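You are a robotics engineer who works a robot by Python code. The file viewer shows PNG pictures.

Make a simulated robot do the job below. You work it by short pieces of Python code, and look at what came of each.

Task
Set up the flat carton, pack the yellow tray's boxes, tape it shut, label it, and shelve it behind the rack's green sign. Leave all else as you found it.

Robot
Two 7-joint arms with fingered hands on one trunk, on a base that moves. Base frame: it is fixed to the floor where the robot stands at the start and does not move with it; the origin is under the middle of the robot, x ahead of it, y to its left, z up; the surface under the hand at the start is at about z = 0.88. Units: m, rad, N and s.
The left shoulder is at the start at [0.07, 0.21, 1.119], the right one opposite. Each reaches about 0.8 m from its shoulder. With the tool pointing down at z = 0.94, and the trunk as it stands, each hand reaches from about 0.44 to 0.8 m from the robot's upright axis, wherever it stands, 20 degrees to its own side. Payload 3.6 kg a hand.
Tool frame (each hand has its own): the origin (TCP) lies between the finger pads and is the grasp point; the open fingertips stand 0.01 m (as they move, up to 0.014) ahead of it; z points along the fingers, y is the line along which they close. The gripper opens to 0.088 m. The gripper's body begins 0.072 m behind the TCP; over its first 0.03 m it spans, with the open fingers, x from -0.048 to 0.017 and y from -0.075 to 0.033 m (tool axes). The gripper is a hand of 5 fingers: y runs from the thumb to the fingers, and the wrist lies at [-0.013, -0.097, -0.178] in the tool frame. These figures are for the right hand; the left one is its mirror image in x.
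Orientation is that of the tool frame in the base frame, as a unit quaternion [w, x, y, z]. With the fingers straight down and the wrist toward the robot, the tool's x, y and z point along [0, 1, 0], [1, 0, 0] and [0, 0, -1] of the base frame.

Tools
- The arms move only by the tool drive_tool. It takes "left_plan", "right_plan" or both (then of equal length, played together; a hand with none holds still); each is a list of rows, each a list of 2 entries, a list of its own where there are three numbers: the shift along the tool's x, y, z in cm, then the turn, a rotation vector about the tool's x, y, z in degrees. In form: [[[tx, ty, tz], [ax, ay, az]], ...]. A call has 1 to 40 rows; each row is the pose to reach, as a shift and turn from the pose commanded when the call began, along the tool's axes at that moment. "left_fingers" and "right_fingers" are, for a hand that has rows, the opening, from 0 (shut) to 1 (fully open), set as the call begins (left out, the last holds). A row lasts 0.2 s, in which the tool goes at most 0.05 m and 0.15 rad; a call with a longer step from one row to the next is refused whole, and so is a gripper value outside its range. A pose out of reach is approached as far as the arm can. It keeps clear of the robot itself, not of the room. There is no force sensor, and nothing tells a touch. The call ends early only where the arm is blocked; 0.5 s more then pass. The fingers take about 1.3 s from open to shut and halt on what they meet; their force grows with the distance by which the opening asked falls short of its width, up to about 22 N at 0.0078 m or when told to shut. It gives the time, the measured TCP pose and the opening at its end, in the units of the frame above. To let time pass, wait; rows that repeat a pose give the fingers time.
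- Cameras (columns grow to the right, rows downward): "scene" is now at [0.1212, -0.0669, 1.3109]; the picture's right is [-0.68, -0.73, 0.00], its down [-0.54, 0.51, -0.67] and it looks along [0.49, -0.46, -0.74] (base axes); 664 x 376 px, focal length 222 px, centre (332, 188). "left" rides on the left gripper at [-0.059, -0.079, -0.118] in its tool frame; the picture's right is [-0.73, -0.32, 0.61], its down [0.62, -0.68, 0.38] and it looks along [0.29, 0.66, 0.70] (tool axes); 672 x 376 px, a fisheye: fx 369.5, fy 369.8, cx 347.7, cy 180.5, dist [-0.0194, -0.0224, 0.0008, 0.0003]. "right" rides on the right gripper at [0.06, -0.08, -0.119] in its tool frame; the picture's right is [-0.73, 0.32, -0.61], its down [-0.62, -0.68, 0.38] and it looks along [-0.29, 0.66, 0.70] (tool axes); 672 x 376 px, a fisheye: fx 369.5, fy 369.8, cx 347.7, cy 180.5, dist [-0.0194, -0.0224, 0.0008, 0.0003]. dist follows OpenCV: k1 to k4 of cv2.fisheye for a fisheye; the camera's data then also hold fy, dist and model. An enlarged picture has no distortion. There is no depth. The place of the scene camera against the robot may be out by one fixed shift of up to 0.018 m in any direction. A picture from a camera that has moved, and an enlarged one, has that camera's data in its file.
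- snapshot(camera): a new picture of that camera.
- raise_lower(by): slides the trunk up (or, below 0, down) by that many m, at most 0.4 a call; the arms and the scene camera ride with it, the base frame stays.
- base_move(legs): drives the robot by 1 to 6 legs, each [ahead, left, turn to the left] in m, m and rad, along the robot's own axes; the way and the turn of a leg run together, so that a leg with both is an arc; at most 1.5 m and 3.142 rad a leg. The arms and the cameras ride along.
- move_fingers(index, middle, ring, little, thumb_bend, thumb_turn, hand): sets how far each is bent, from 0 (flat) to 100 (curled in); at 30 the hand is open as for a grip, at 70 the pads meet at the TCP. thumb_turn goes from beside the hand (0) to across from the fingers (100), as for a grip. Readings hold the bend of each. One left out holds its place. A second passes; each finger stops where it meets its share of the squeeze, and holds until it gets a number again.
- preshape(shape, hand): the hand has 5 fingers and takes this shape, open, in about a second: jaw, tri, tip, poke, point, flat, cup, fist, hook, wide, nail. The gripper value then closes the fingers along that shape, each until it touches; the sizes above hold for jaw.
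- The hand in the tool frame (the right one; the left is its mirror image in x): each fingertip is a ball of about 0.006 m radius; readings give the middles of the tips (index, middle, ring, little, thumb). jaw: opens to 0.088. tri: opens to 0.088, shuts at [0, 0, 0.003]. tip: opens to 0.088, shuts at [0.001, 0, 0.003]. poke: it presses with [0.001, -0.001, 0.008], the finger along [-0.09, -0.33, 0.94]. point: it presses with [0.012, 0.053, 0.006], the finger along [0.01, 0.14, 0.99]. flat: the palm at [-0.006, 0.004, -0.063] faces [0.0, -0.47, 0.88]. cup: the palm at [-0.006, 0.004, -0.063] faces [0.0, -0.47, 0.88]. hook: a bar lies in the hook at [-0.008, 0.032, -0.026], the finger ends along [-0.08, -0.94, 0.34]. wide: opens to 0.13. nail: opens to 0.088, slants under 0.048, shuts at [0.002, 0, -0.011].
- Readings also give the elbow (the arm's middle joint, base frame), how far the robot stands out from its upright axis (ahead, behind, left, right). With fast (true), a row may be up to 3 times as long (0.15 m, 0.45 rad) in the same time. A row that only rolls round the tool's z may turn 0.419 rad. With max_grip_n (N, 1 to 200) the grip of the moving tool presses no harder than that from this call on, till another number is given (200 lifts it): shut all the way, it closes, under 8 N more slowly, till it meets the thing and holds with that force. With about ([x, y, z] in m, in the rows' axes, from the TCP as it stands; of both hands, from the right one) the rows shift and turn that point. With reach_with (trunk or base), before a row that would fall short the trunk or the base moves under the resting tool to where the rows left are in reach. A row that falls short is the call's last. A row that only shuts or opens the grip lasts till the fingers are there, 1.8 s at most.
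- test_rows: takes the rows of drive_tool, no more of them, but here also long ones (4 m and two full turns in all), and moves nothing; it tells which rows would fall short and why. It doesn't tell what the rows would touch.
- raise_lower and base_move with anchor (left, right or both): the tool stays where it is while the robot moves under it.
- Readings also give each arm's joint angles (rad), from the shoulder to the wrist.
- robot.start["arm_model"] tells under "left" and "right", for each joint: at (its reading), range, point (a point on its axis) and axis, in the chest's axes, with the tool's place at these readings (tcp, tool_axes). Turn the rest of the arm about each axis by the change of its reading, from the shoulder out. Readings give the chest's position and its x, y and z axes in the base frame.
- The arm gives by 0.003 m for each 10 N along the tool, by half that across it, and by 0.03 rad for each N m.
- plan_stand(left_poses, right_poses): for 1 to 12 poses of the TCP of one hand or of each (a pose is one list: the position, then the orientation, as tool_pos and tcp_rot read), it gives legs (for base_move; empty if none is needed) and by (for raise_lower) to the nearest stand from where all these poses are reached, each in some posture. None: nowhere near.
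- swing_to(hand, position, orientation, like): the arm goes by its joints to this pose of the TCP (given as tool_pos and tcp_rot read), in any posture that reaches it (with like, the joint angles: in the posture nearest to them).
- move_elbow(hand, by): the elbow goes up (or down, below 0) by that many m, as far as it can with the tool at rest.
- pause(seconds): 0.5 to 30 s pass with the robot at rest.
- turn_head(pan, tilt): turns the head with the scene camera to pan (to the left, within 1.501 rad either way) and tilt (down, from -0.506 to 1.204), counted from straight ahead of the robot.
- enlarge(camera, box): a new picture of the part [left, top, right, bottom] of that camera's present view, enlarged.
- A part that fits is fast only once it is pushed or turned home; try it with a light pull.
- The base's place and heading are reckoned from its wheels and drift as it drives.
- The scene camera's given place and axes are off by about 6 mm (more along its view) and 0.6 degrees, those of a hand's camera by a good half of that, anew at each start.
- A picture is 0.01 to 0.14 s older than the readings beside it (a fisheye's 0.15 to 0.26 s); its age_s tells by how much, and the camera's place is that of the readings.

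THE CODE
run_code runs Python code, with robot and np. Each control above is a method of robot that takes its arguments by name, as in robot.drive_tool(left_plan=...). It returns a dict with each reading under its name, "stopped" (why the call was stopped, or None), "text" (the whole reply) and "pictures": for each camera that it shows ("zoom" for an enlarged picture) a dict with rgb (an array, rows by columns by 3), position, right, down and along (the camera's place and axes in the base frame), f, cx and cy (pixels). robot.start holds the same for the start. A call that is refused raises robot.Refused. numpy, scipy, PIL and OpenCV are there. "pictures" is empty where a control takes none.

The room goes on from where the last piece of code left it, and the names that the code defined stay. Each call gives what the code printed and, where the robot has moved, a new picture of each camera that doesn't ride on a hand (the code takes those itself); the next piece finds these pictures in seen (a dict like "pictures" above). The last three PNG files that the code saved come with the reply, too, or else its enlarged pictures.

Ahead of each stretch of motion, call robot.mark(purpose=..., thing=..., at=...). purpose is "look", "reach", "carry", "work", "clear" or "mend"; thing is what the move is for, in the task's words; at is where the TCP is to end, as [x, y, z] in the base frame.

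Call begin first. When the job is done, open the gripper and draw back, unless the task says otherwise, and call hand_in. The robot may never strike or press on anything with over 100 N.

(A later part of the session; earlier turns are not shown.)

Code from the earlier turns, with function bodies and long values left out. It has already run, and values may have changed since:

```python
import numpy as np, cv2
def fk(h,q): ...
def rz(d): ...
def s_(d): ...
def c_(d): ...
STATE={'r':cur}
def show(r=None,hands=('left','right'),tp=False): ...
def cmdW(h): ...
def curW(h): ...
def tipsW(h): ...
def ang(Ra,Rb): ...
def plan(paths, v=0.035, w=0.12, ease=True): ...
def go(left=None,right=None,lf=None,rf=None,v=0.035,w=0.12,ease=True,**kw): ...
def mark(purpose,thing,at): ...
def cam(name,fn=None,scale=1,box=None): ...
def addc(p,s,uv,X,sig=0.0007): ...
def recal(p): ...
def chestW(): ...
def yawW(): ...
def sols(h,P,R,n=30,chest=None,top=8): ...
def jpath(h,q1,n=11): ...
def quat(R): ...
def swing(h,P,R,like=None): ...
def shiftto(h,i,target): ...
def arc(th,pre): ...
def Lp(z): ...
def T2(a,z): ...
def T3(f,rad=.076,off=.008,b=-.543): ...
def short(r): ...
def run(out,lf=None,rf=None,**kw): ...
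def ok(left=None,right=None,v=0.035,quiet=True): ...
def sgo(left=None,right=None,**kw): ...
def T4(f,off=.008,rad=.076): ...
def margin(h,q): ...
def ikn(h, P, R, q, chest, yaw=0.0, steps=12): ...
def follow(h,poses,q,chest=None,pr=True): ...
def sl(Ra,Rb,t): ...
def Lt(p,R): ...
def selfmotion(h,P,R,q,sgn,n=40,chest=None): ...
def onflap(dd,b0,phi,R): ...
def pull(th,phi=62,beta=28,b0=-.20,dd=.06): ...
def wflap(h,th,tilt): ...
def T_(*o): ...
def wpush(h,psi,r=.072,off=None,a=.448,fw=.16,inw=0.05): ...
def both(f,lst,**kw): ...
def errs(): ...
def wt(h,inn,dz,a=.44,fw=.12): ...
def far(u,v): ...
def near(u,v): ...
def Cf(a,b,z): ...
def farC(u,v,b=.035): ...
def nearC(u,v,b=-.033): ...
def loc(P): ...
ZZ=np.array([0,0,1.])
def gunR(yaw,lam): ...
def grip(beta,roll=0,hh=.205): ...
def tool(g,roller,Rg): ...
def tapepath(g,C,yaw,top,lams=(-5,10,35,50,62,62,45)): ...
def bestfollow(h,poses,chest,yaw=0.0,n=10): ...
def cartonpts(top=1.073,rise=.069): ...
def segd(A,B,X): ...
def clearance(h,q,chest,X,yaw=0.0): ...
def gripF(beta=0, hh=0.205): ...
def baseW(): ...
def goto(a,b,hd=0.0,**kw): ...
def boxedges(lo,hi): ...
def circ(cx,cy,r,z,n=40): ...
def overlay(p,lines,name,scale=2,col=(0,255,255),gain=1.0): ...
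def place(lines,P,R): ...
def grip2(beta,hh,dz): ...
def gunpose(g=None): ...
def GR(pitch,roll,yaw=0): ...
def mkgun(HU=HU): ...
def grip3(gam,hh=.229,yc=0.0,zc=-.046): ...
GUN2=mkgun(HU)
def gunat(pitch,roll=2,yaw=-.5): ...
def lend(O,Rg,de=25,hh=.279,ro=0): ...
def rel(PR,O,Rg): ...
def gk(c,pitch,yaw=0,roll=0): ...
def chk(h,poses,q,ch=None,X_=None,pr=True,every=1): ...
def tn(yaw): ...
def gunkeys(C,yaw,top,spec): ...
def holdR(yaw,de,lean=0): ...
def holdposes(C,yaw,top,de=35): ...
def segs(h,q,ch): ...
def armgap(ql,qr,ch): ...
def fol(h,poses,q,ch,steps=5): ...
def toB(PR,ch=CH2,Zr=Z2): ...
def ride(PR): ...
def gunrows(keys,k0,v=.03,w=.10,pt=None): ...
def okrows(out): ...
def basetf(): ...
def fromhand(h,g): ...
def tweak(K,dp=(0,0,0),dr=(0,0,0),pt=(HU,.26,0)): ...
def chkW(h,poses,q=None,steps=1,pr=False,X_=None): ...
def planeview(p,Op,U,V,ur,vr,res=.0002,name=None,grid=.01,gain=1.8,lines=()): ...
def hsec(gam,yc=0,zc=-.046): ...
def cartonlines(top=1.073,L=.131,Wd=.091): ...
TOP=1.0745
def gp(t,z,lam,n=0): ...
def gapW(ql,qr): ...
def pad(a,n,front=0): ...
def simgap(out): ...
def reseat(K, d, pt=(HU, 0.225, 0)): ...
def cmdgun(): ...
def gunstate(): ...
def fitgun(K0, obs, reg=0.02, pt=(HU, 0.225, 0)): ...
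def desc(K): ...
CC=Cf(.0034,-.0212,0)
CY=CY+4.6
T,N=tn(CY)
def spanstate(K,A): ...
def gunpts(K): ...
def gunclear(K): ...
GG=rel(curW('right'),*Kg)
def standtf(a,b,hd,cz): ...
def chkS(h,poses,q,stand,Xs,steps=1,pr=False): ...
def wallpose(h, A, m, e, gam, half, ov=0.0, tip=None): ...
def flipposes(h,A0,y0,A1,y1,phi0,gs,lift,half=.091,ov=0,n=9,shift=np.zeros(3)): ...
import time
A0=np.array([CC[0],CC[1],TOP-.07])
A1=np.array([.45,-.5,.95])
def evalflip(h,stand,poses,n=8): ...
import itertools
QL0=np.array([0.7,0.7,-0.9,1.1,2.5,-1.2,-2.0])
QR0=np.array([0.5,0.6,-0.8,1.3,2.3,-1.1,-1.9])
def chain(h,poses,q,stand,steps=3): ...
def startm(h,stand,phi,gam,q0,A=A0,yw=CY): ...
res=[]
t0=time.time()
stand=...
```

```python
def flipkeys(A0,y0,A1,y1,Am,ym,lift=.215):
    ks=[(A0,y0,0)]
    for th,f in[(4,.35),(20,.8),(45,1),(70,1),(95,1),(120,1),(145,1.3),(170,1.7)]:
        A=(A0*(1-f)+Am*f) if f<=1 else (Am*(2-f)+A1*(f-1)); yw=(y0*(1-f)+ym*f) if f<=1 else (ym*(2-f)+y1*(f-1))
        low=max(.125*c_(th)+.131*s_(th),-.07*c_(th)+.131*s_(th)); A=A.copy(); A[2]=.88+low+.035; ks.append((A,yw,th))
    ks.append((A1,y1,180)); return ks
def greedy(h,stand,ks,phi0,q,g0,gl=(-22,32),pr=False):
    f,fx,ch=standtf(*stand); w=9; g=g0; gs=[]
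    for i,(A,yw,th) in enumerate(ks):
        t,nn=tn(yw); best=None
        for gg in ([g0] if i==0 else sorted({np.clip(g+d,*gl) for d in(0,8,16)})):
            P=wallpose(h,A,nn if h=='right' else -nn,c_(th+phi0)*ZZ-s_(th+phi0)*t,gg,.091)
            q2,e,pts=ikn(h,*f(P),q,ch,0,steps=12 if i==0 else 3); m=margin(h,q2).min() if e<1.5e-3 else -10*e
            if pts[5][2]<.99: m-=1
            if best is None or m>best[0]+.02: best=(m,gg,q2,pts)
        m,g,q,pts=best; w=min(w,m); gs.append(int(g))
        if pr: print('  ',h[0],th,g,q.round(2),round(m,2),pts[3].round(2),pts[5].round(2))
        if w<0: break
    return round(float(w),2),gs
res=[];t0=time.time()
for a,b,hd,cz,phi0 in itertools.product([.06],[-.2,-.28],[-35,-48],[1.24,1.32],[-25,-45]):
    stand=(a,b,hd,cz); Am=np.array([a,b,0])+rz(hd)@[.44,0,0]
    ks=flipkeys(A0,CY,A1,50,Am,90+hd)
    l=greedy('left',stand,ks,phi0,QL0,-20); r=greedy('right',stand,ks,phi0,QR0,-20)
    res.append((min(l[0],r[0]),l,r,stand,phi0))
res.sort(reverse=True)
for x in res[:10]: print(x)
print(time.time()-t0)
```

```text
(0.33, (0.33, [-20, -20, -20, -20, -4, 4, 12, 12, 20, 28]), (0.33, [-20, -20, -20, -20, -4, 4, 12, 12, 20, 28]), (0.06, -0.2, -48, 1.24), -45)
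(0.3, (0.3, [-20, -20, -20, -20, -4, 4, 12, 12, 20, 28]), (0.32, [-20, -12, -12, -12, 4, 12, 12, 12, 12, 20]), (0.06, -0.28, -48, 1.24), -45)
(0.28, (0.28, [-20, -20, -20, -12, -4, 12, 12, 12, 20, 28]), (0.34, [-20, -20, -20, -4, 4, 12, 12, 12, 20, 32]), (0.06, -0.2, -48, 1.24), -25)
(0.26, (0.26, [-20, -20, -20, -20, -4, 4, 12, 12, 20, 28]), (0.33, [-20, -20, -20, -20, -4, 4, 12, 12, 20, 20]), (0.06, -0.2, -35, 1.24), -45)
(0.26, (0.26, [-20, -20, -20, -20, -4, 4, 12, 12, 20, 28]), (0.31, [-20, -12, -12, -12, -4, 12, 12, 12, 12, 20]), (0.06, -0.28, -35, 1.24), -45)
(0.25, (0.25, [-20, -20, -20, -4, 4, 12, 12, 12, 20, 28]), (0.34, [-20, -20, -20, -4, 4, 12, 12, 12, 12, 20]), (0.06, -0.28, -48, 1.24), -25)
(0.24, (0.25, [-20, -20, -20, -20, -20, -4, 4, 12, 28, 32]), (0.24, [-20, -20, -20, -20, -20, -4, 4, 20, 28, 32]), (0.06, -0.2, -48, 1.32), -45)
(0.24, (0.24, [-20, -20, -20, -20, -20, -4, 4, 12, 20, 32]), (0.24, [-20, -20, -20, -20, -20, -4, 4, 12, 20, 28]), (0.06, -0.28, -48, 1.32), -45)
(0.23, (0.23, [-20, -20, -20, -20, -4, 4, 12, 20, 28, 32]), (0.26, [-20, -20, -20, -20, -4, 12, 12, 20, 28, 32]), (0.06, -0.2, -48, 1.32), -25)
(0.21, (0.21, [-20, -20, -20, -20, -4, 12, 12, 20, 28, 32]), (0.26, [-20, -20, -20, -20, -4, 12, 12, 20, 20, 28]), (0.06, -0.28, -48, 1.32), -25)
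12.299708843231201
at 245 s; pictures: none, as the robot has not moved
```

```python
X=np.array([Cf(a,b,z) for a in np.linspace(-.092,.092,6) for b in np.linspace(-.132,.132,8) for z in(.95,1.02,1.075)])
def laykeys(c,yaw): 
    c=np.array(c); return [gk((c[0]-.09,c[1]-.05,1.25),70,yaw-20),gk((c[0]-.03,c[1]-.01,1.12),45,yaw-5),gk((c[0],c[1],1.03),25,yaw),gk((c[0],c[1],.948),10,yaw)]
qr=np.array(STATE['r']['right_joint angles']); res=[]
for c,yaw in[((.71,-.135),0),((.71,-.135),8),((.70,-.13),-8)]:
  for stand in itertools.product([.0,.06],[-.06,.02,.1],[-20,-8],[1.328]):
    ks=laykeys(c,yaw); w,cl,q=chkS('right',[tool(GG,*k) for k in ks],qr,stand,X,steps=4); res.append((w,cl,c,yaw,stand,q.round(1).tolist()))
res.sort(key=lambda r:-min(r[0],r[1]*5))
for r in res[:12]: print(r)
print(fromhand('right',GG)[0],fromhand('right',GG)[1].round(2))
```

```text
(0.59, 0.132, (0.71, -0.135), 8, (0.06, 0.1, -8, 1.328), [0.9, 0.4, -1.5, 0.8, 0.4, 0.0, 1.0])
(0.54, 0.135, (0.71, -0.135), 0, (0.06, 0.1, -8, 1.328), [0.8, 0.4, -1.2, 0.9, 0.1, -0.2, 1.2])
(0.52, 0.099, (0.71, -0.135), 8, (0.06, 0.02, -8, 1.328), [0.9, 0.3, -1.3, 0.9, 0.1, -0.2, 1.1])
(0.49, 0.103, (0.71, -0.135), 0, (0.06, 0.02, -8, 1.328), [0.8, 0.3, -1.2, 0.9, -0.1, -0.3, 1.3])
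(0.47, 0.148, (0.7, -0.13), -8, (0.06, 0.1, -8, 1.328), [0.8, 0.4, -1.1, 1.0, -0.2, -0.4, 1.3])
(0.43, 0.11, (0.7, -0.13), -8, (0.06, 0.02, -8, 1.328), [0.8, 0.3, -1.3, 1.0, -0.3, -0.5, 1.5])
(0.43, 0.162, (0.7, -0.13), -8, (0.06, 0.1, -20, 1.328), [0.9, 0.0, -1.4, 0.6, -0.2, -0.2, 1.6])
(0.36, 0.071, (0.7, -0.13), -8, (0.06, -0.06, -8, 1.328), [0.9, 0.1, -1.4, 0.9, -0.3, -0.6, 1.7])
(0.45, 0.062, (0.71, -0.135), 0, (0.06, -0.06, -8, 1.328), [0.9, 0.1, -1.4, 0.8, -0.2, -0.4, 1.6])
(0.28, 0.134, (0.7, -0.13), -8, (0.06, 0.02, -20, 1.328), [0.9, -0.1, -1.4, 0.6, -0.3, -0.3, 1.6])
(0.51, 0.054, (0.71, -0.135), 8, (0.06, -0.06, -8, 1.328), [0.9, 0.1, -1.4, 0.8, -0.1, -0.3, 1.4])
(0.16, 0.123, (0.71, -0.135), 0, (0.06, 0.02, -20, 1.328), [1.0, -0.2, -1.3, 0.2, -0.1, 0.0, 1.3])
[ 0.4101 -0.5131  1.1048] [[ 0.73 -0.01 -0.68]
 [-0.68 -0.05 -0.73]
 [-0.02  1.   -0.04]]
at 245 s; pictures: none, as the robot has not moved
```

```python
FS=(.06,-.22,-45,1.328)
f,fx,ch=standtf(*FS); ph=-35
Pl=wallpose('left',A0,-N,c_(ph)*ZZ-s_(ph)*T,-20,.091); Pb=f(Pl); print(Pb[0],Pb[1].round(2))
b0,h0=baseW(); Zr=rz(np.degrees(h0)); 
park=(b0*[1,1,0]+Zr@np.array([.50,.20,1.19]),Zr@Pb[1]); P0,R0=cmdW('left'); print(park[0],np.degrees(ang(park[1],R0)))
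mid=(P0+[.0,.06,.05],sl(R0,park[1],.15))
out=plan({'left':[mid,park]},.04,.13)
print(len(out['left']),chkW('left',out['left'],steps=1,pr=True))
K0=cmdgun(); rows=gunrows([(K0[0]+[0,0,.012],K0[1]),(K0[0]+[.01,.01,.04],K0[1])],K0,v=.008)
out['right']=pad([tool(GG,*k) for k in rows],len(out['left']))[:len(out['left'])]
print(len(rows),okrows(out),simgap(out))
```

```text
[0.5589 0.1716 0.9791] [[ 0.82 -0.38  0.44]
 [-0.06 -0.81 -0.58]
 [ 0.57  0.45 -0.69]]
[ 0.4568 -0.2445  1.19  ] 21.33800283769344
   l [ 1.37  0.48 -1.56  1.2   2.28 -0.87 -1.83] 0.54 elb [ 0.34 -0.09  1.27] [0.342, 0.156, 0.042, 0.114]
   l [ 1.35  0.58 -1.46  1.29  2.23 -0.93 -1.79] 0.49 elb [ 0.33 -0.06  1.27] [0.368, 0.189, 0.072, 0.149]
   l [ 1.35  0.67 -1.42  1.35  2.28 -0.95 -1.81] 0.46 elb [ 0.32 -0.03  1.27] [0.396, 0.221, 0.099, 0.182]
   l [ 1.27  0.77 -1.29  1.43  2.28 -0.99 -1.81] 0.42 elb [ 0.3  -0.    1.26] [0.421, 0.252, 0.127, 0.214]
   l [ 1.23  0.89 -1.23  1.51  2.35 -1.   -1.84] 0.42 elb [0.29 0.03 1.26] [0.448, 0.283, 0.157, 0.246]
   l [ 1.12  0.99 -1.09  1.6   2.39 -1.02 -1.85] 0.39 elb [0.26 0.06 1.26] [0.468, 0.314, 0.188, 0.278]
   l [ 0.98  1.1  -0.95  1.68  2.46 -1.05 -1.89] 0.37 elb [0.23 0.08 1.25] [0.481, 0.345, 0.22, 0.311]
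   l [ 0.88  1.14 -0.83  1.71  2.48 -1.07 -1.9 ] 0.35 elb [0.22 0.09 1.25] [0.481, 0.36, 0.235, 0.326]
8 (0.35, 0.042, array([ 0.8763,  1.136 , -0.8333,  1.7071,  2.4774, -1.065 , -1.8956]))
7 True [0.146, 0.153, 0.167, 0.185, 0.203, 0.222, 0.239, 0.248]
at 245 s; pictures: scene
```

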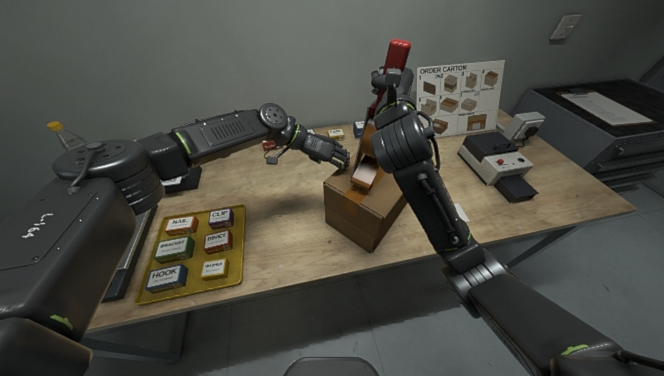

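```python
print([ (loc(t)-[0,0,TOP]).round(3).tolist() for t in tipsW('left')])
mark('clear','carton',park[0])
run(out); show(); gunstate()
p=cam('scene','s.png',4,(300,130,440,260))
pl=cam('left','l.png',1.5)
```

```text
[[0.076, 0.058, 0.005], [0.079, 0.046, 0.012], [0.083, 0.036, 0.02], [0.086, 0.032, 0.039], [0.159, 0.069, -0.005]]
t 248.1 stopped None base [-0.0931, -0.3309, -0.268] chest [-0.07   -0.3356  1.3271]
left W [ 0.462  -0.2434  1.1888] err mm [ 5.1  1.1 -1.2] deg [-0.1  0.1  0.1] w 0.0728 bend [37.0, 37.0, 37.0, 37.0, 38.0, 98.0] q [1.183, 1.21, -1.244, 1.702, 2.677, -0.995, -2.047] elb [0.22 0.1  1.29]
right W [ 0.5001 -0.525   1.38  ] err mm [-0.8 -1.   0.5] deg [0.1 0.3 0. ] w 0.0111 bend [91.0, 92.0, 92.0, 86.0, 100.0, 100.0] q [0.766, 0.164, -0.55, 2.096, -0.382, -1.279, 2.135] elb [ 0.17 -0.64  1.12]
roller n,t,z [0.0162 0.092  0.0712] cmd [0.0183 0.0912 0.0703] lam -1.6 rot err n,t,z [0.25 0.2  0.04] bend [91.0, 92.0, 92.0, 86.0, 100.0, 100.0]
at 248 s; pictures: scene, l.png
```

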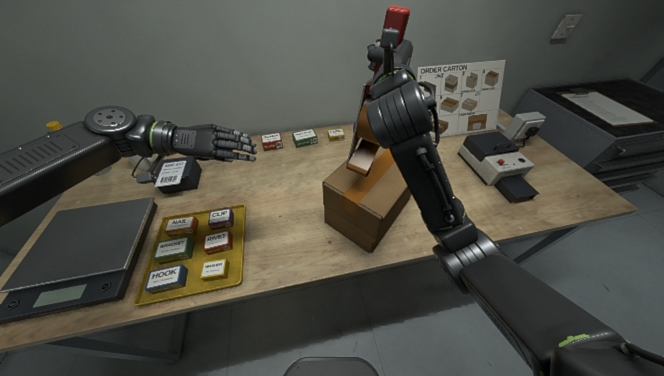

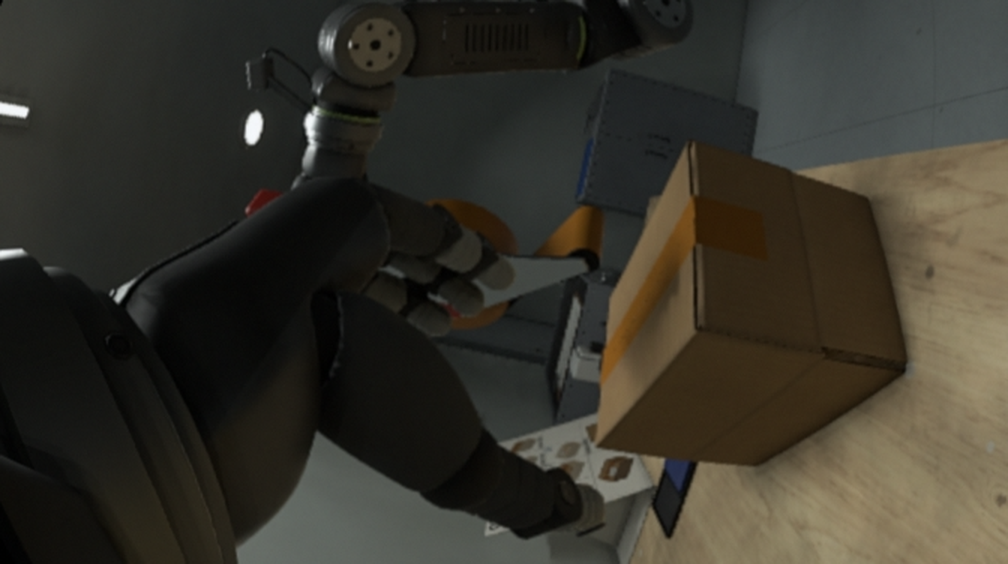

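```python
pl=cam('left','l.png',1,(385,80,530,310))
im=planeview(pl,CC+TOP*ZZ,T,N,(-.15,.15),(-.06,.06),res=.0003,name='pv.png',grid=.02,gain=1.8)
ps=cam('scene','s.png',1,(320,140,420,220))
```

```text
at 248 s; pictures: l.png, pv.png, s.png
```

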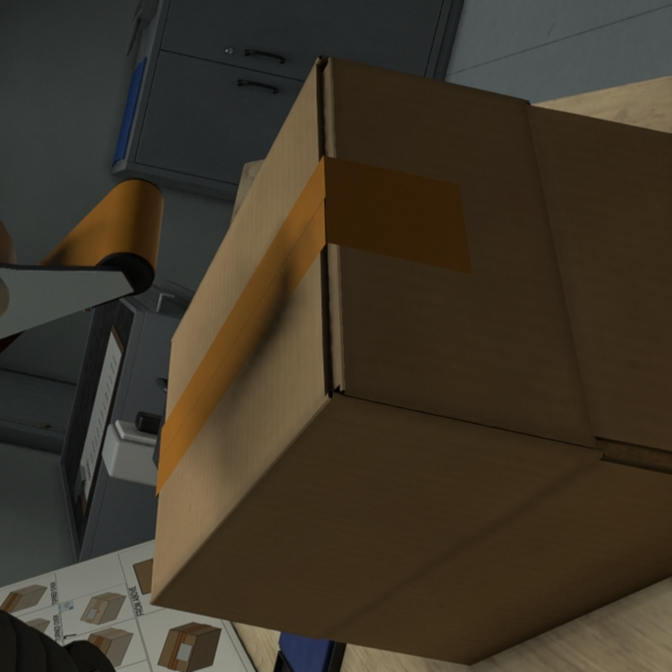

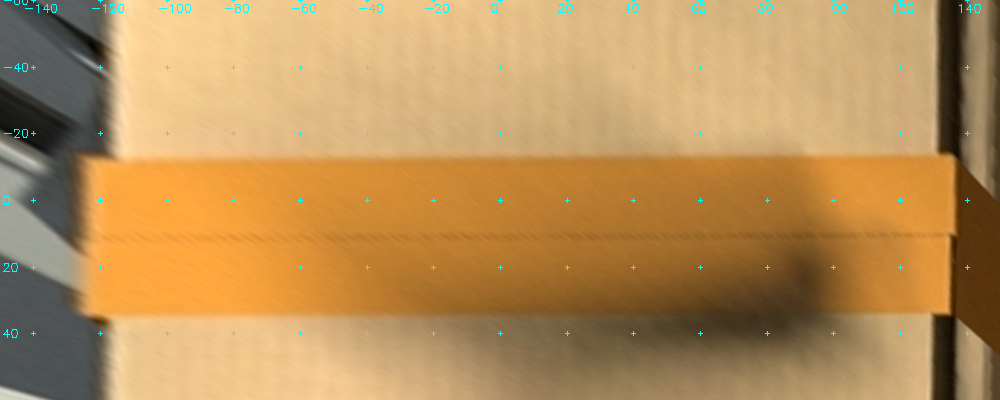

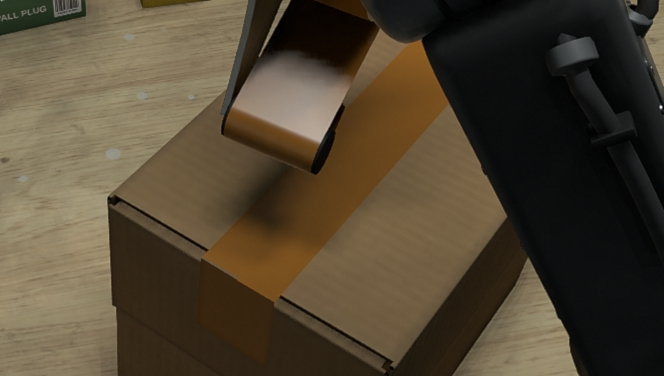

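```python
GC=np.array([.71,-.135]); GY=4
ks=laykeys(GC,GY); mark('carry','tape gun',tool(GG,*ks[-1])[0])
r=goto(.06,.05,np.radians(-8)); show()
p=cam('scene','s.png',2)
K=fromhand('right',GG); print(K[0],K[1].round(2))
overlay(p,place(GUN2,*K)+place(GUN2,*ks[-1])+cartonlines(TOP),'s.png',2)
```

```text
t 251.0 stopped None base [0.0592, 0.0391, -0.201] chest [0.0617 0.0399 1.3276]
left W [0.5852 0.1665 1.1892] err mm [0. 0. 0.] deg [0. 0. 0.] w 0.0728 bend [37.0, 37.0, 37.0, 37.0, 38.0, 98.0] q [1.183, 1.21, -1.244, 1.703, 2.676, -0.993, -2.046] elb [0.32 0.5  1.29]
right W [ 0.6411 -0.1123  1.3794] err mm [0. 0. 0.] deg [0. 0. 0.] w 0.0111 bend [91.0, 92.0, 92.0, 86.0, 100.0, 100.0] q [0.763, 0.169, -0.548, 2.1, -0.38, -1.276, 2.133] elb [ 0.32 -0.25  1.13]
[ 0.5619 -0.096   1.1449] [[ 0.77 -0.01 -0.63]
 [-0.63 -0.04 -0.77]
 [-0.02  1.   -0.04]]
at 251 s; pictures: scene, s.png
```

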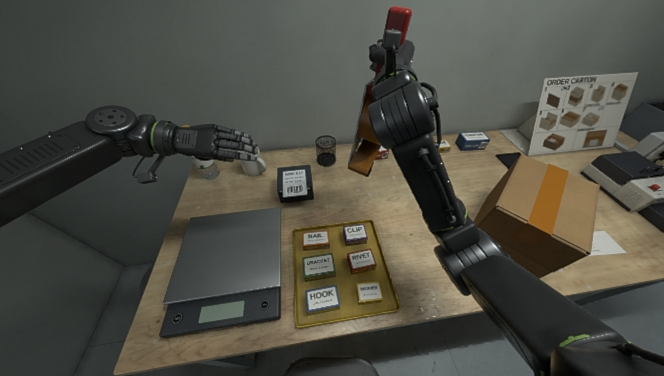

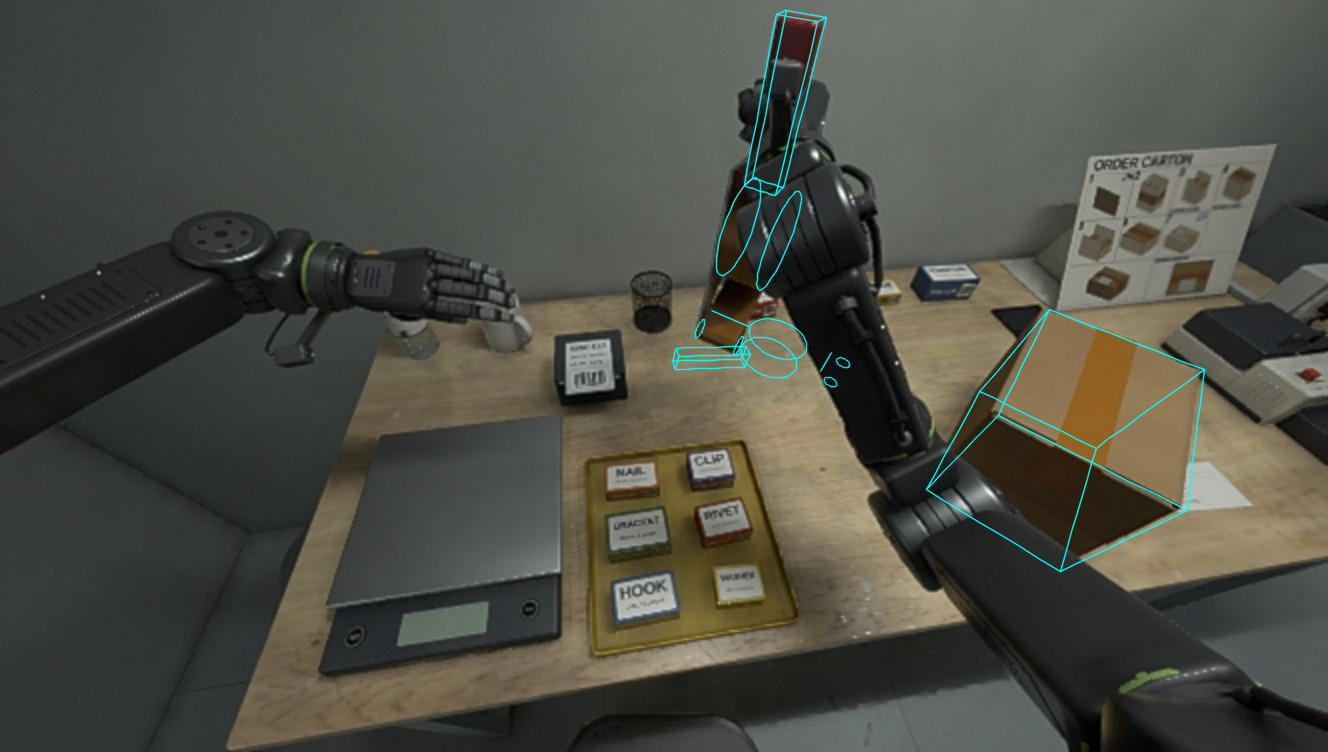

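```python
keys=[gk((.645,-.135,1.26),68,-20),gk((.695,-.135,1.13),40,-3),gk((.71,-.135,1.03),20,GY)]
rows=gunrows(keys,cmdgun(),v=.035,w=.11); out={'right':[tool(GG,*k) for k in rows]}
print(len(rows),chkW('right',out['right'])[:2],okrows(out),[gunclear(k) for k in rows[::3]],rows[-1][0])
if okrows(out):
    run(out); show(hands=('right',)); K=fromhand('right',GG); print(K[0])
    p=cam('scene',None,1,(310,130,470,220)); overlay(p,place(GUN2,*K),'s.png',2)
    pl=cam('left'); overlay(pl,place(GUN2,*K),'l.png',2,gain=1.3)
```

```text
15 (0.21, 0.114) True [0.312, 0.252, 0.207, 0.196, 0.199] [ 0.6786 -0.3529  0.9517]
t 254.7 stopped None base [0.0592, 0.039, -0.201] chest [0.0635 0.0418 1.3278]
right W [ 0.7314 -0.1092  0.9883] err mm [2.3 3.5 0.7] deg [0.6 0.3 0. ] w 0.0111 bend [91.0, 92.0, 92.0, 86.0, 100.0, 100.0] q [0.976, 0.452, -1.314, 1.176, 0.353, -0.293, 1.168] elb [ 0.32 -0.32  1.18]
[ 0.681 -0.349  0.95 ]
at 255 s; pictures: scene, s.png, l.png
```

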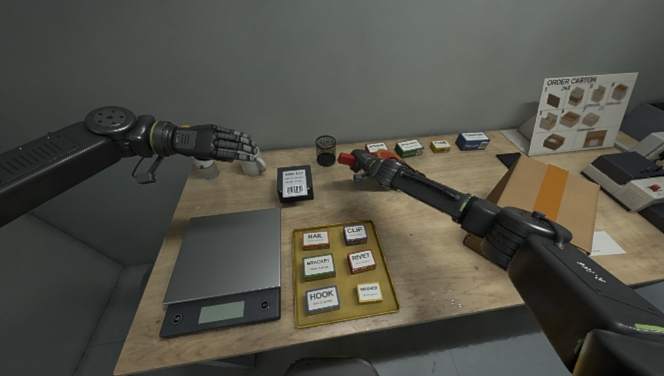

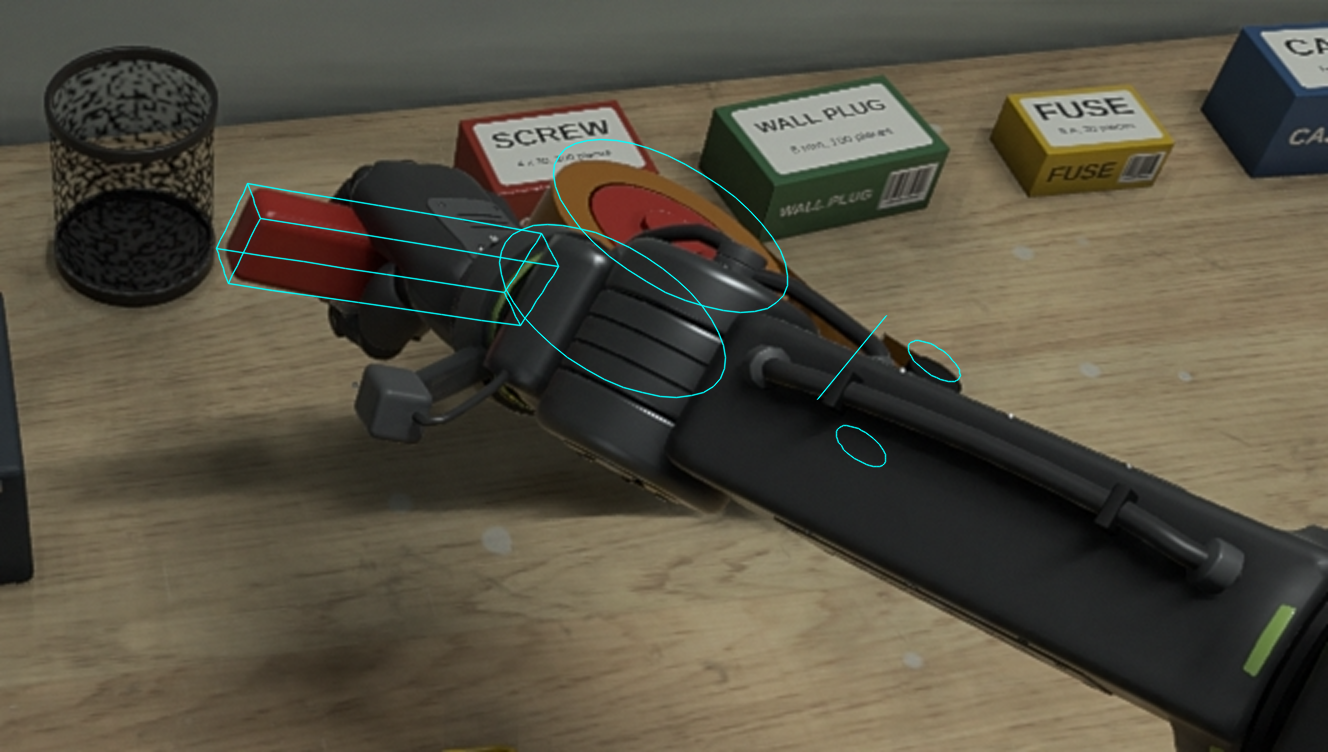

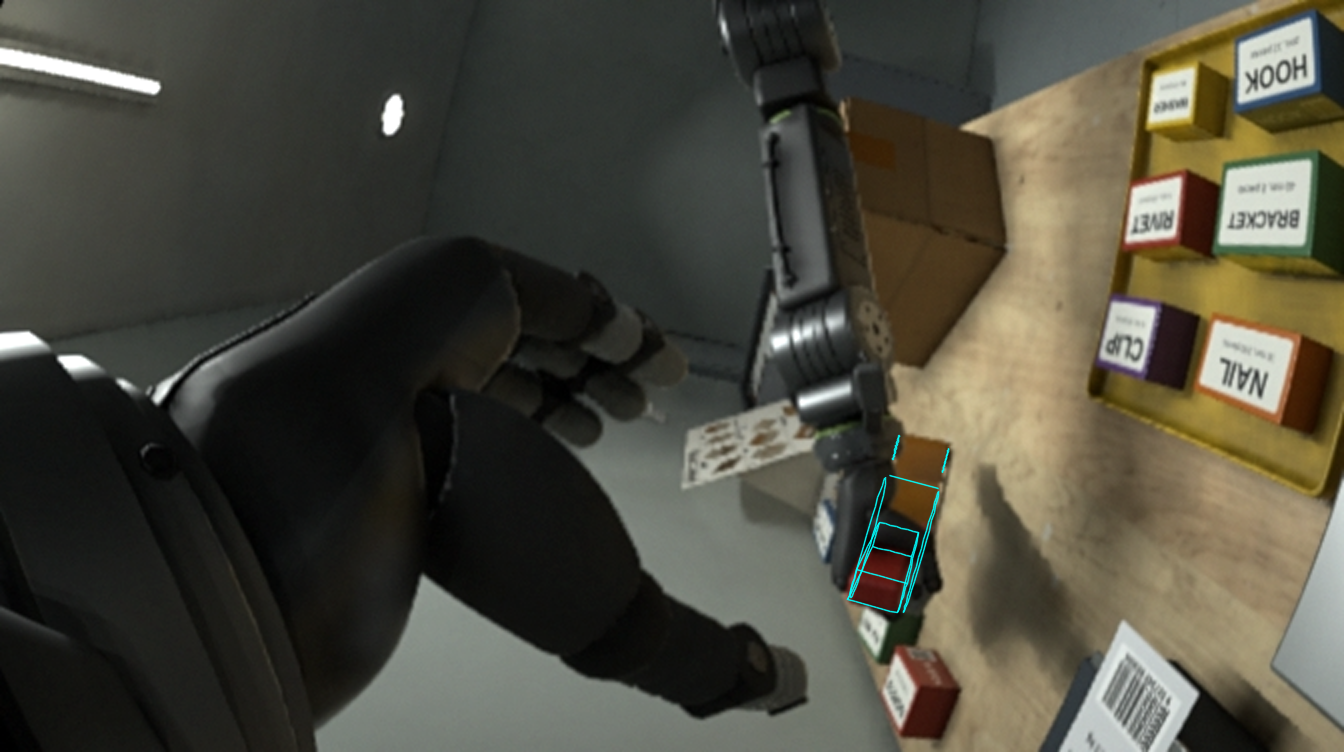

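```python
rows=gunrows([gk((.71,-.135,.975),13,GY),gk((.71,-.135,.951),9.5,GY)],cmdgun(),v=.016,w=.08); out={'right':[tool(GG,*k) for k in rows]}
P,R=out['right'][-1]; print('thumb z at .6',(P+R@np.array([0,-.033,.003]))[2]-.006)
run(out); show(hands=('right',),tp=True)
P,R=cmdW('right'); mark('clear','tape gun',P+[-.1,0,.15])
run({'right':[(P,R)]*2},rf=.3); show(hands=('right',),tp=True)
K=fromhand('right',GG)
pl=cam('left',None,1,(400,190,540,330)); overlay(pl,place(GUN2,*K),'l.png',1,gain=1.5)
p=cam('scene',None,1,(310,130,470,220)); overlay(p,place(GUN2,*K),'s.png',2)
```

```text
thumb z at .6 0.8827866419415676
t 257.1 stopped None base [0.0592, 0.0391, -0.201] chest [0.0635 0.0422 1.3278]
right W [ 0.7331 -0.1193  0.9041] err mm [ 3.5  1.4 -1.4] deg [ 0.1  0.1 -0.1] w 0.0111 bend [91.0, 92.0, 92.0, 86.0, 100.0, 100.0] q [0.85, 0.29, -1.218, 0.885, 0.099, -0.211, 1.087] elb [ 0.32 -0.27  1.14]
  tips [[0.7083, -0.1232, 0.933], [0.7072, -0.1376, 0.9294], [0.7015, -0.1481, 0.9272], [0.7093, -0.1545, 0.9206], [0.7314, -0.1215, 0.9232]]
t 258.3 stopped None base [0.0592, 0.0391, -0.201] chest [0.0631 0.0413 1.3284]
right W [ 0.7328 -0.1198  0.9046] err mm [ 3.2  0.9 -0.9] deg [0.1 0.2 0.1] w 0.0281 bend [57.0, 58.0, 58.0, 58.0, 57.0, 100.0] q [0.855, 0.29, -1.223, 0.883, 0.106, -0.213, 1.086] elb [ 0.32 -0.27  1.14]
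  tips [[0.752, -0.1119, 0.9099], [0.753, -0.1255, 0.9089], [0.7549, -0.1414, 0.9085], [0.7543, -0.1548, 0.9174], [0.7158, -0.1215, 0.8942]]
at 258 s; pictures: scene, l.png, s.png
```

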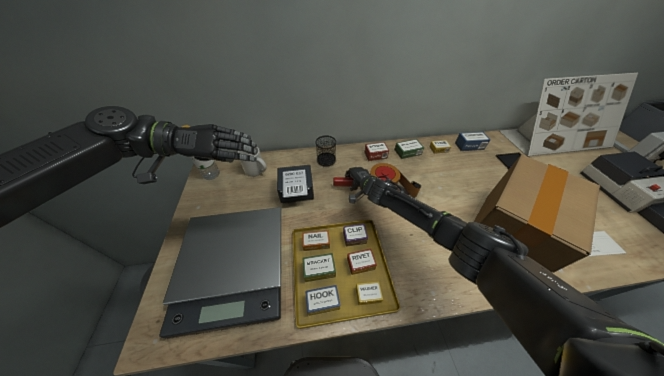

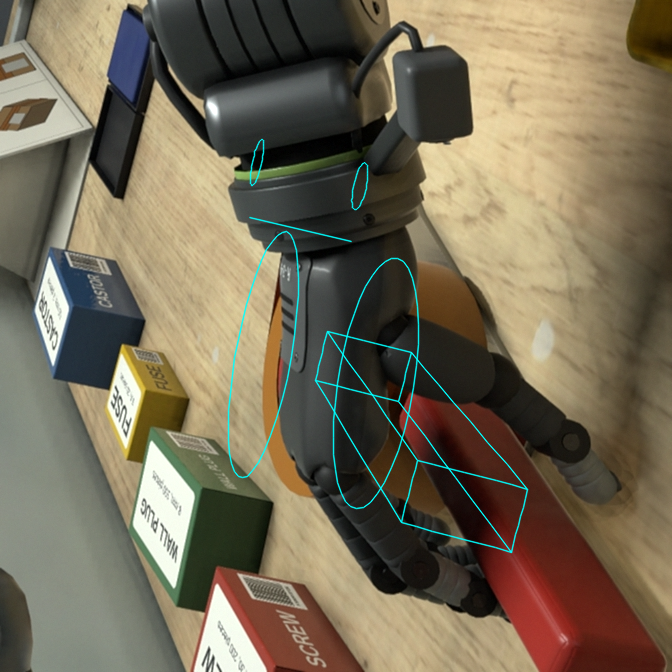

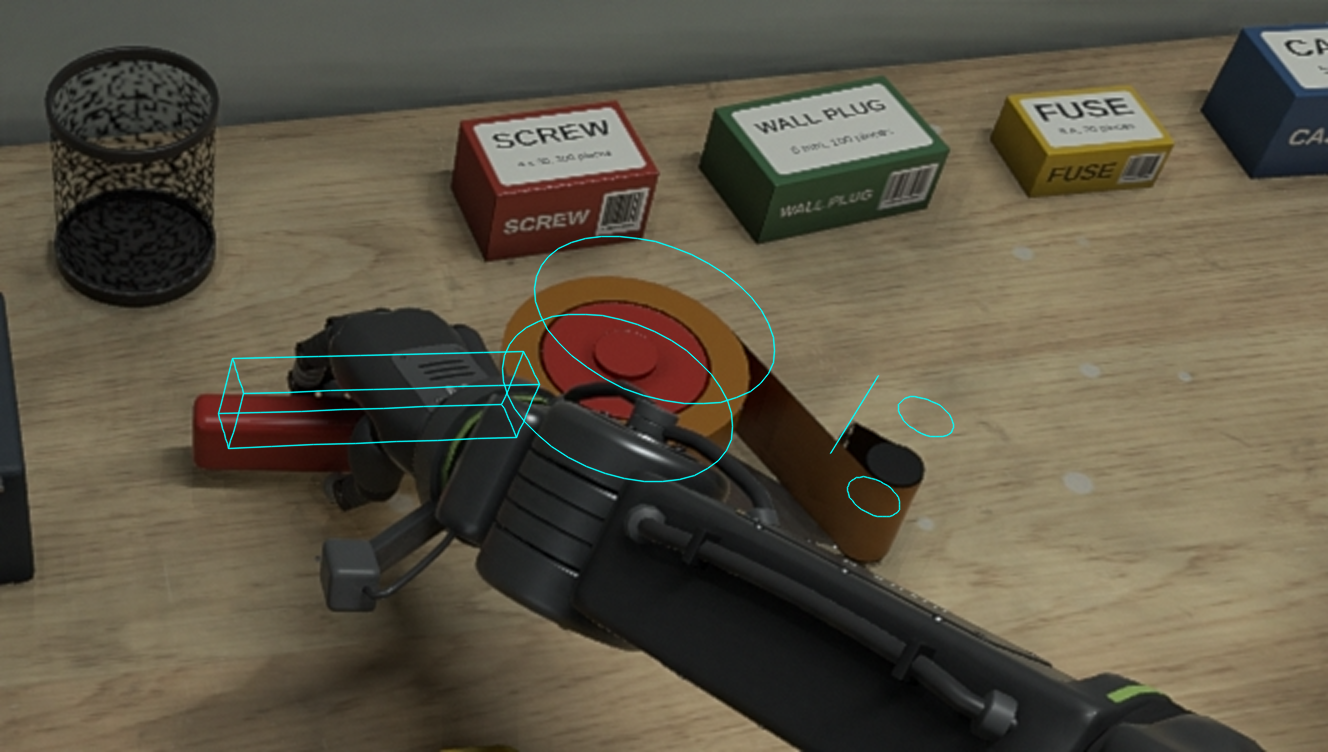

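```python
P,R=cmdW('right')
Pr=wallpose('right',A0,N,c_(ph)*ZZ-s_(ph)*T,-20,.091); Pb=f(Pr); print(Pb[0])
b0,h0=baseW(); Zr=rz(np.degrees(h0))
parkR=(b0*[1,1,0]+Zr@np.array([.49,-.12,1.19]),Zr@Pb[1]); print(parkR[0])
q,e,pts=ikn('right',*parkR,np.array([0.5,0.6,-0.8,1.3,2.3,-1.1,-2.1]),chestW(),yawW(),steps=10); print(q.round(2),e,pts[[3,5]].round(2),clearance('right',q,chestW(),X,yawW()))
qpark=q
mark('clear','tape gun',parkR[0])
go(right=[(P+[0,0,.012],R),(P+[-.012,0,.06],R),(P+[-.09,0,.2],R)],rf=1.0,v=[.008,.025,.042]); show(hands=('right',))
qa=np.array(STATE['r']['right_joint angles'])
for s in np.linspace(0,1,7):
    q=qa*(1-s)+qpark*s; p_,R_,pts,_=fk('right',q); print((Zr@p_+chestW()).round(2),clearance('right',q,chestW(),X,yawW()),round(gapW(np.array(STATE['r']['left_joint angles']),q),3))
```

```text
[ 0.5367 -0.1086  0.9791]
[ 0.5247 -0.1464  1.19  ]
[ 0.74  1.07 -0.74  2.01  2.1  -0.73 -1.49] 2.290435482081599e-06 [[ 0.19 -0.45  1.22]
 [ 0.44 -0.31  1.28]] [0.148, 0.156, 0.186, 0.184]
t 260.7 stopped None base [0.0592, 0.0391, -0.201] chest [0.0617 0.0416 1.3253]
right W [ 0.6444 -0.119   1.1038] err mm [ 4.8  1.7 -1.7] deg [ 0.1  0.2 -0.1] w 0.0798 bend [31.0, 30.0, 30.0, 30.0, 35.0, 97.0] q [1.084, 0.747, -1.29, 1.874, 0.372, -0.833, 1.155] elb [ 0.29 -0.39  1.22]
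[ 0.64 -0.12  1.11] [0.129, 0.139, 0.245, 0.327] 0.235
[ 0.62 -0.13  1.09] [0.128, 0.138, 0.229, 0.297] 0.266
[ 0.59 -0.14  1.09] [0.127, 0.137, 0.214, 0.268] 0.281
[ 0.57 -0.14  1.1 ] [0.13, 0.14, 0.201, 0.241] 0.282
[ 0.55 -0.14  1.12] [0.133, 0.143, 0.191, 0.217] 0.283
[ 0.53 -0.14  1.15] [0.138, 0.148, 0.185, 0.197] 0.287
[ 0.52 -0.15  1.19] [0.147, 0.154, 0.184, 0.183] 0.297
at 261 s; pictures: scene
```

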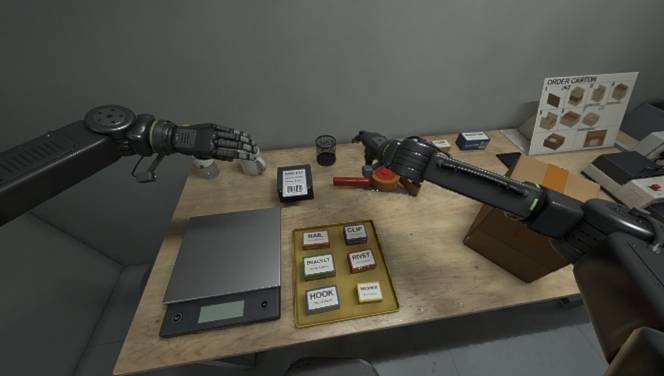

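```python
PT1=cam('scene','t1.png',2,(280,215,420,332)); PT2=cam('left','t2.png',1,(500,0,672,260)); PL1=cam('scene',None,1,(265,155,325,210)); PL2=cam('left',None,1,(500,280,640,376))
mark('reach','carton',Pr[0])
swing('right',*parkR,like=qpark); show(hands=('right',))
r=goto(FS[0],FS[1],np.radians(FS[2])); show()
p=cam('scene'); overlay(p,cartonlines(TOP),'s.png',2)
```

```text
t 267.3 stopped None base [0.0592, 0.039, -0.201] chest [0.0623 0.0405 1.3298]
right W [ 0.5241 -0.1468  1.1905] err mm [-0.6 -0.4  0.5] deg [-0.   0.1  0. ] w 0.0798 bend [31.0, 30.0, 30.0, 29.0, 35.0, 97.0] q [0.768, 1.079, -0.763, 2.016, 2.107, -0.714, -1.491] elb [ 0.19 -0.45  1.23]
t 270.1 stopped None base [0.0469, -0.2246, -0.839] chest [ 0.062  -0.2252  1.3289]
left W [ 0.5589 -0.4367  1.1892] err mm [0. 0. 0.] deg [0. 0. 0.] w 0.0728 bend [37.0, 37.0, 37.0, 37.0, 38.0, 98.0] q [1.18, 1.206, -1.244, 1.698, 2.677, -0.995, -2.051] elb [ 0.55 -0.01  1.29]
right W [ 0.3219 -0.6516  1.1903] err mm [0. 0. 0.] deg [0. 0. 0.] w 0.0798 bend [31.0, 30.0, 30.0, 29.0, 35.0, 97.0] q [0.768, 1.079, -0.763, 2.016, 2.107, -0.714, -1.491] elb [-0.13 -0.7   1.23]
at 270 s; pictures: scene, t1.png, t2.png, s.png
```

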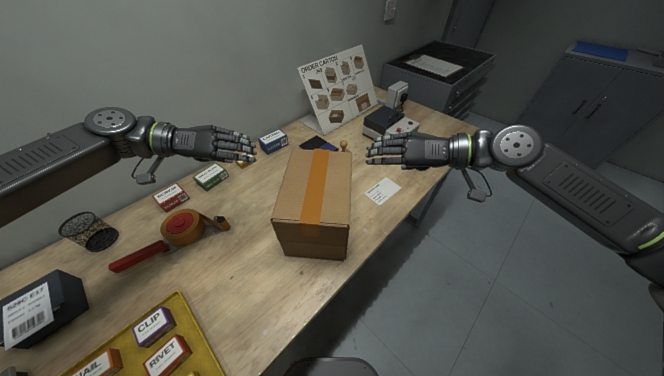

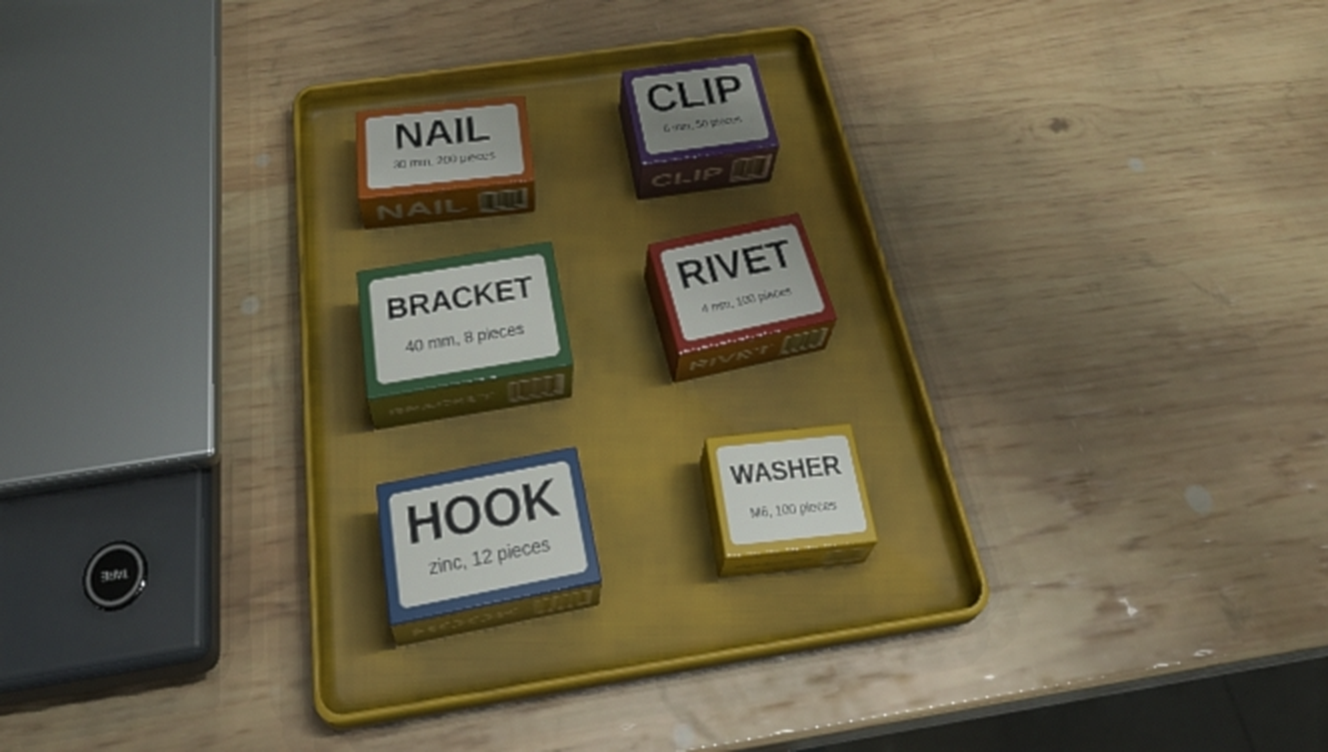

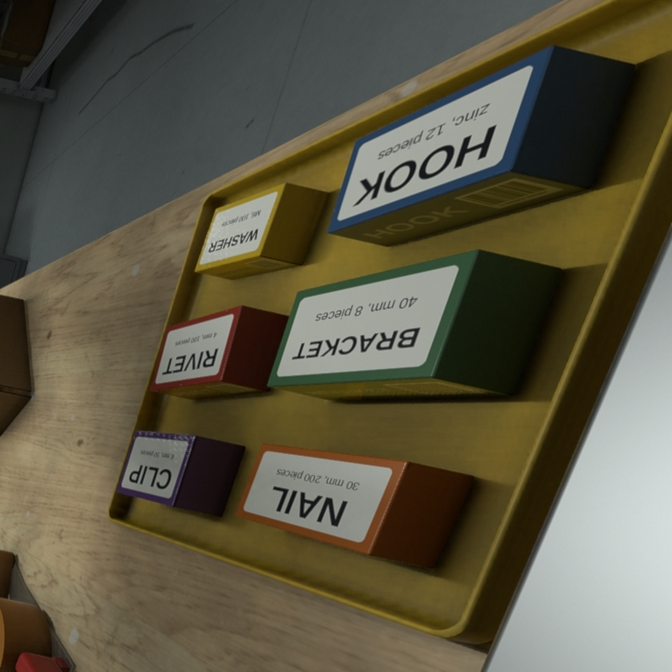

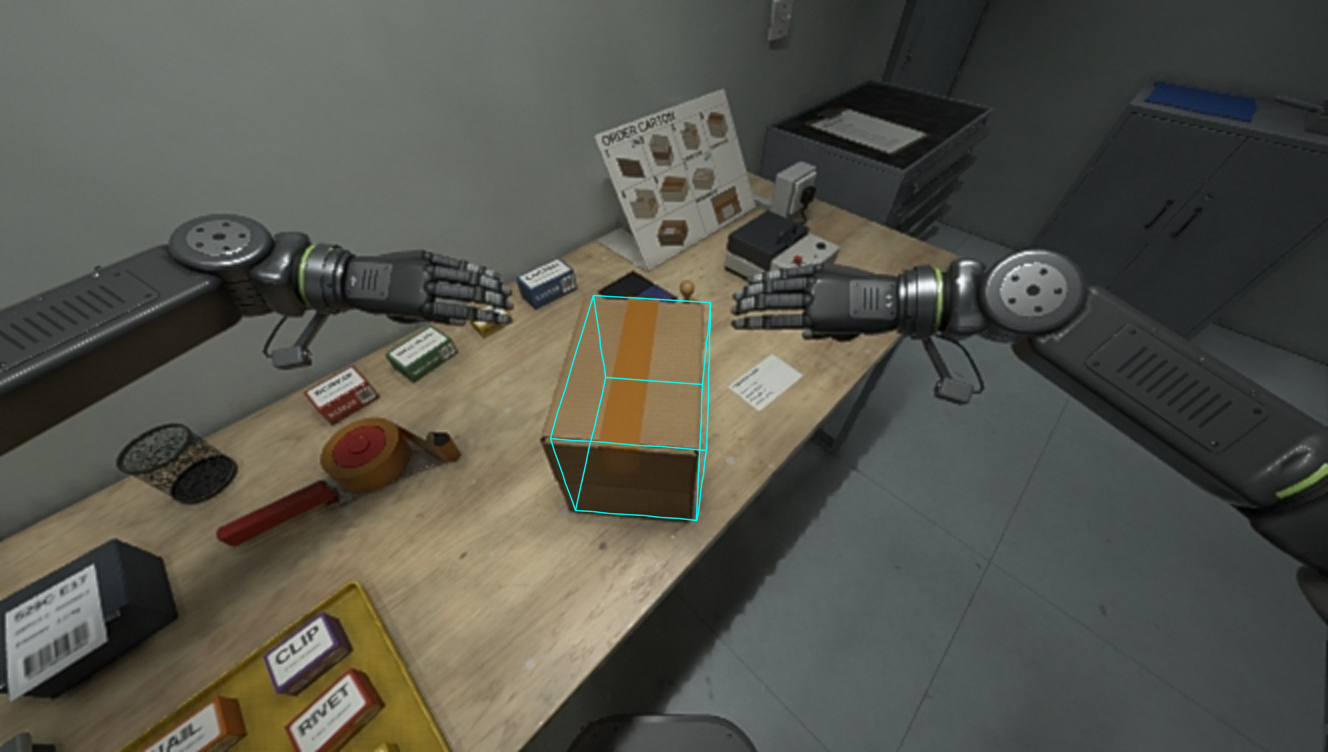

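```python
ps=cam('scene','s.png',1,(255,135,375,270)); pl=cam('left'); pr=cam('right')
overlay(pl,cartonlines(TOP),'l.png',2,gain=1.5); overlay(pr,cartonlines(TOP),'r.png',2,gain=1.5); print(ps['rgb'].shape)
```

```text
(376, 664, 3)
at 273 s; pictures: s.png, l.png, r.png
```

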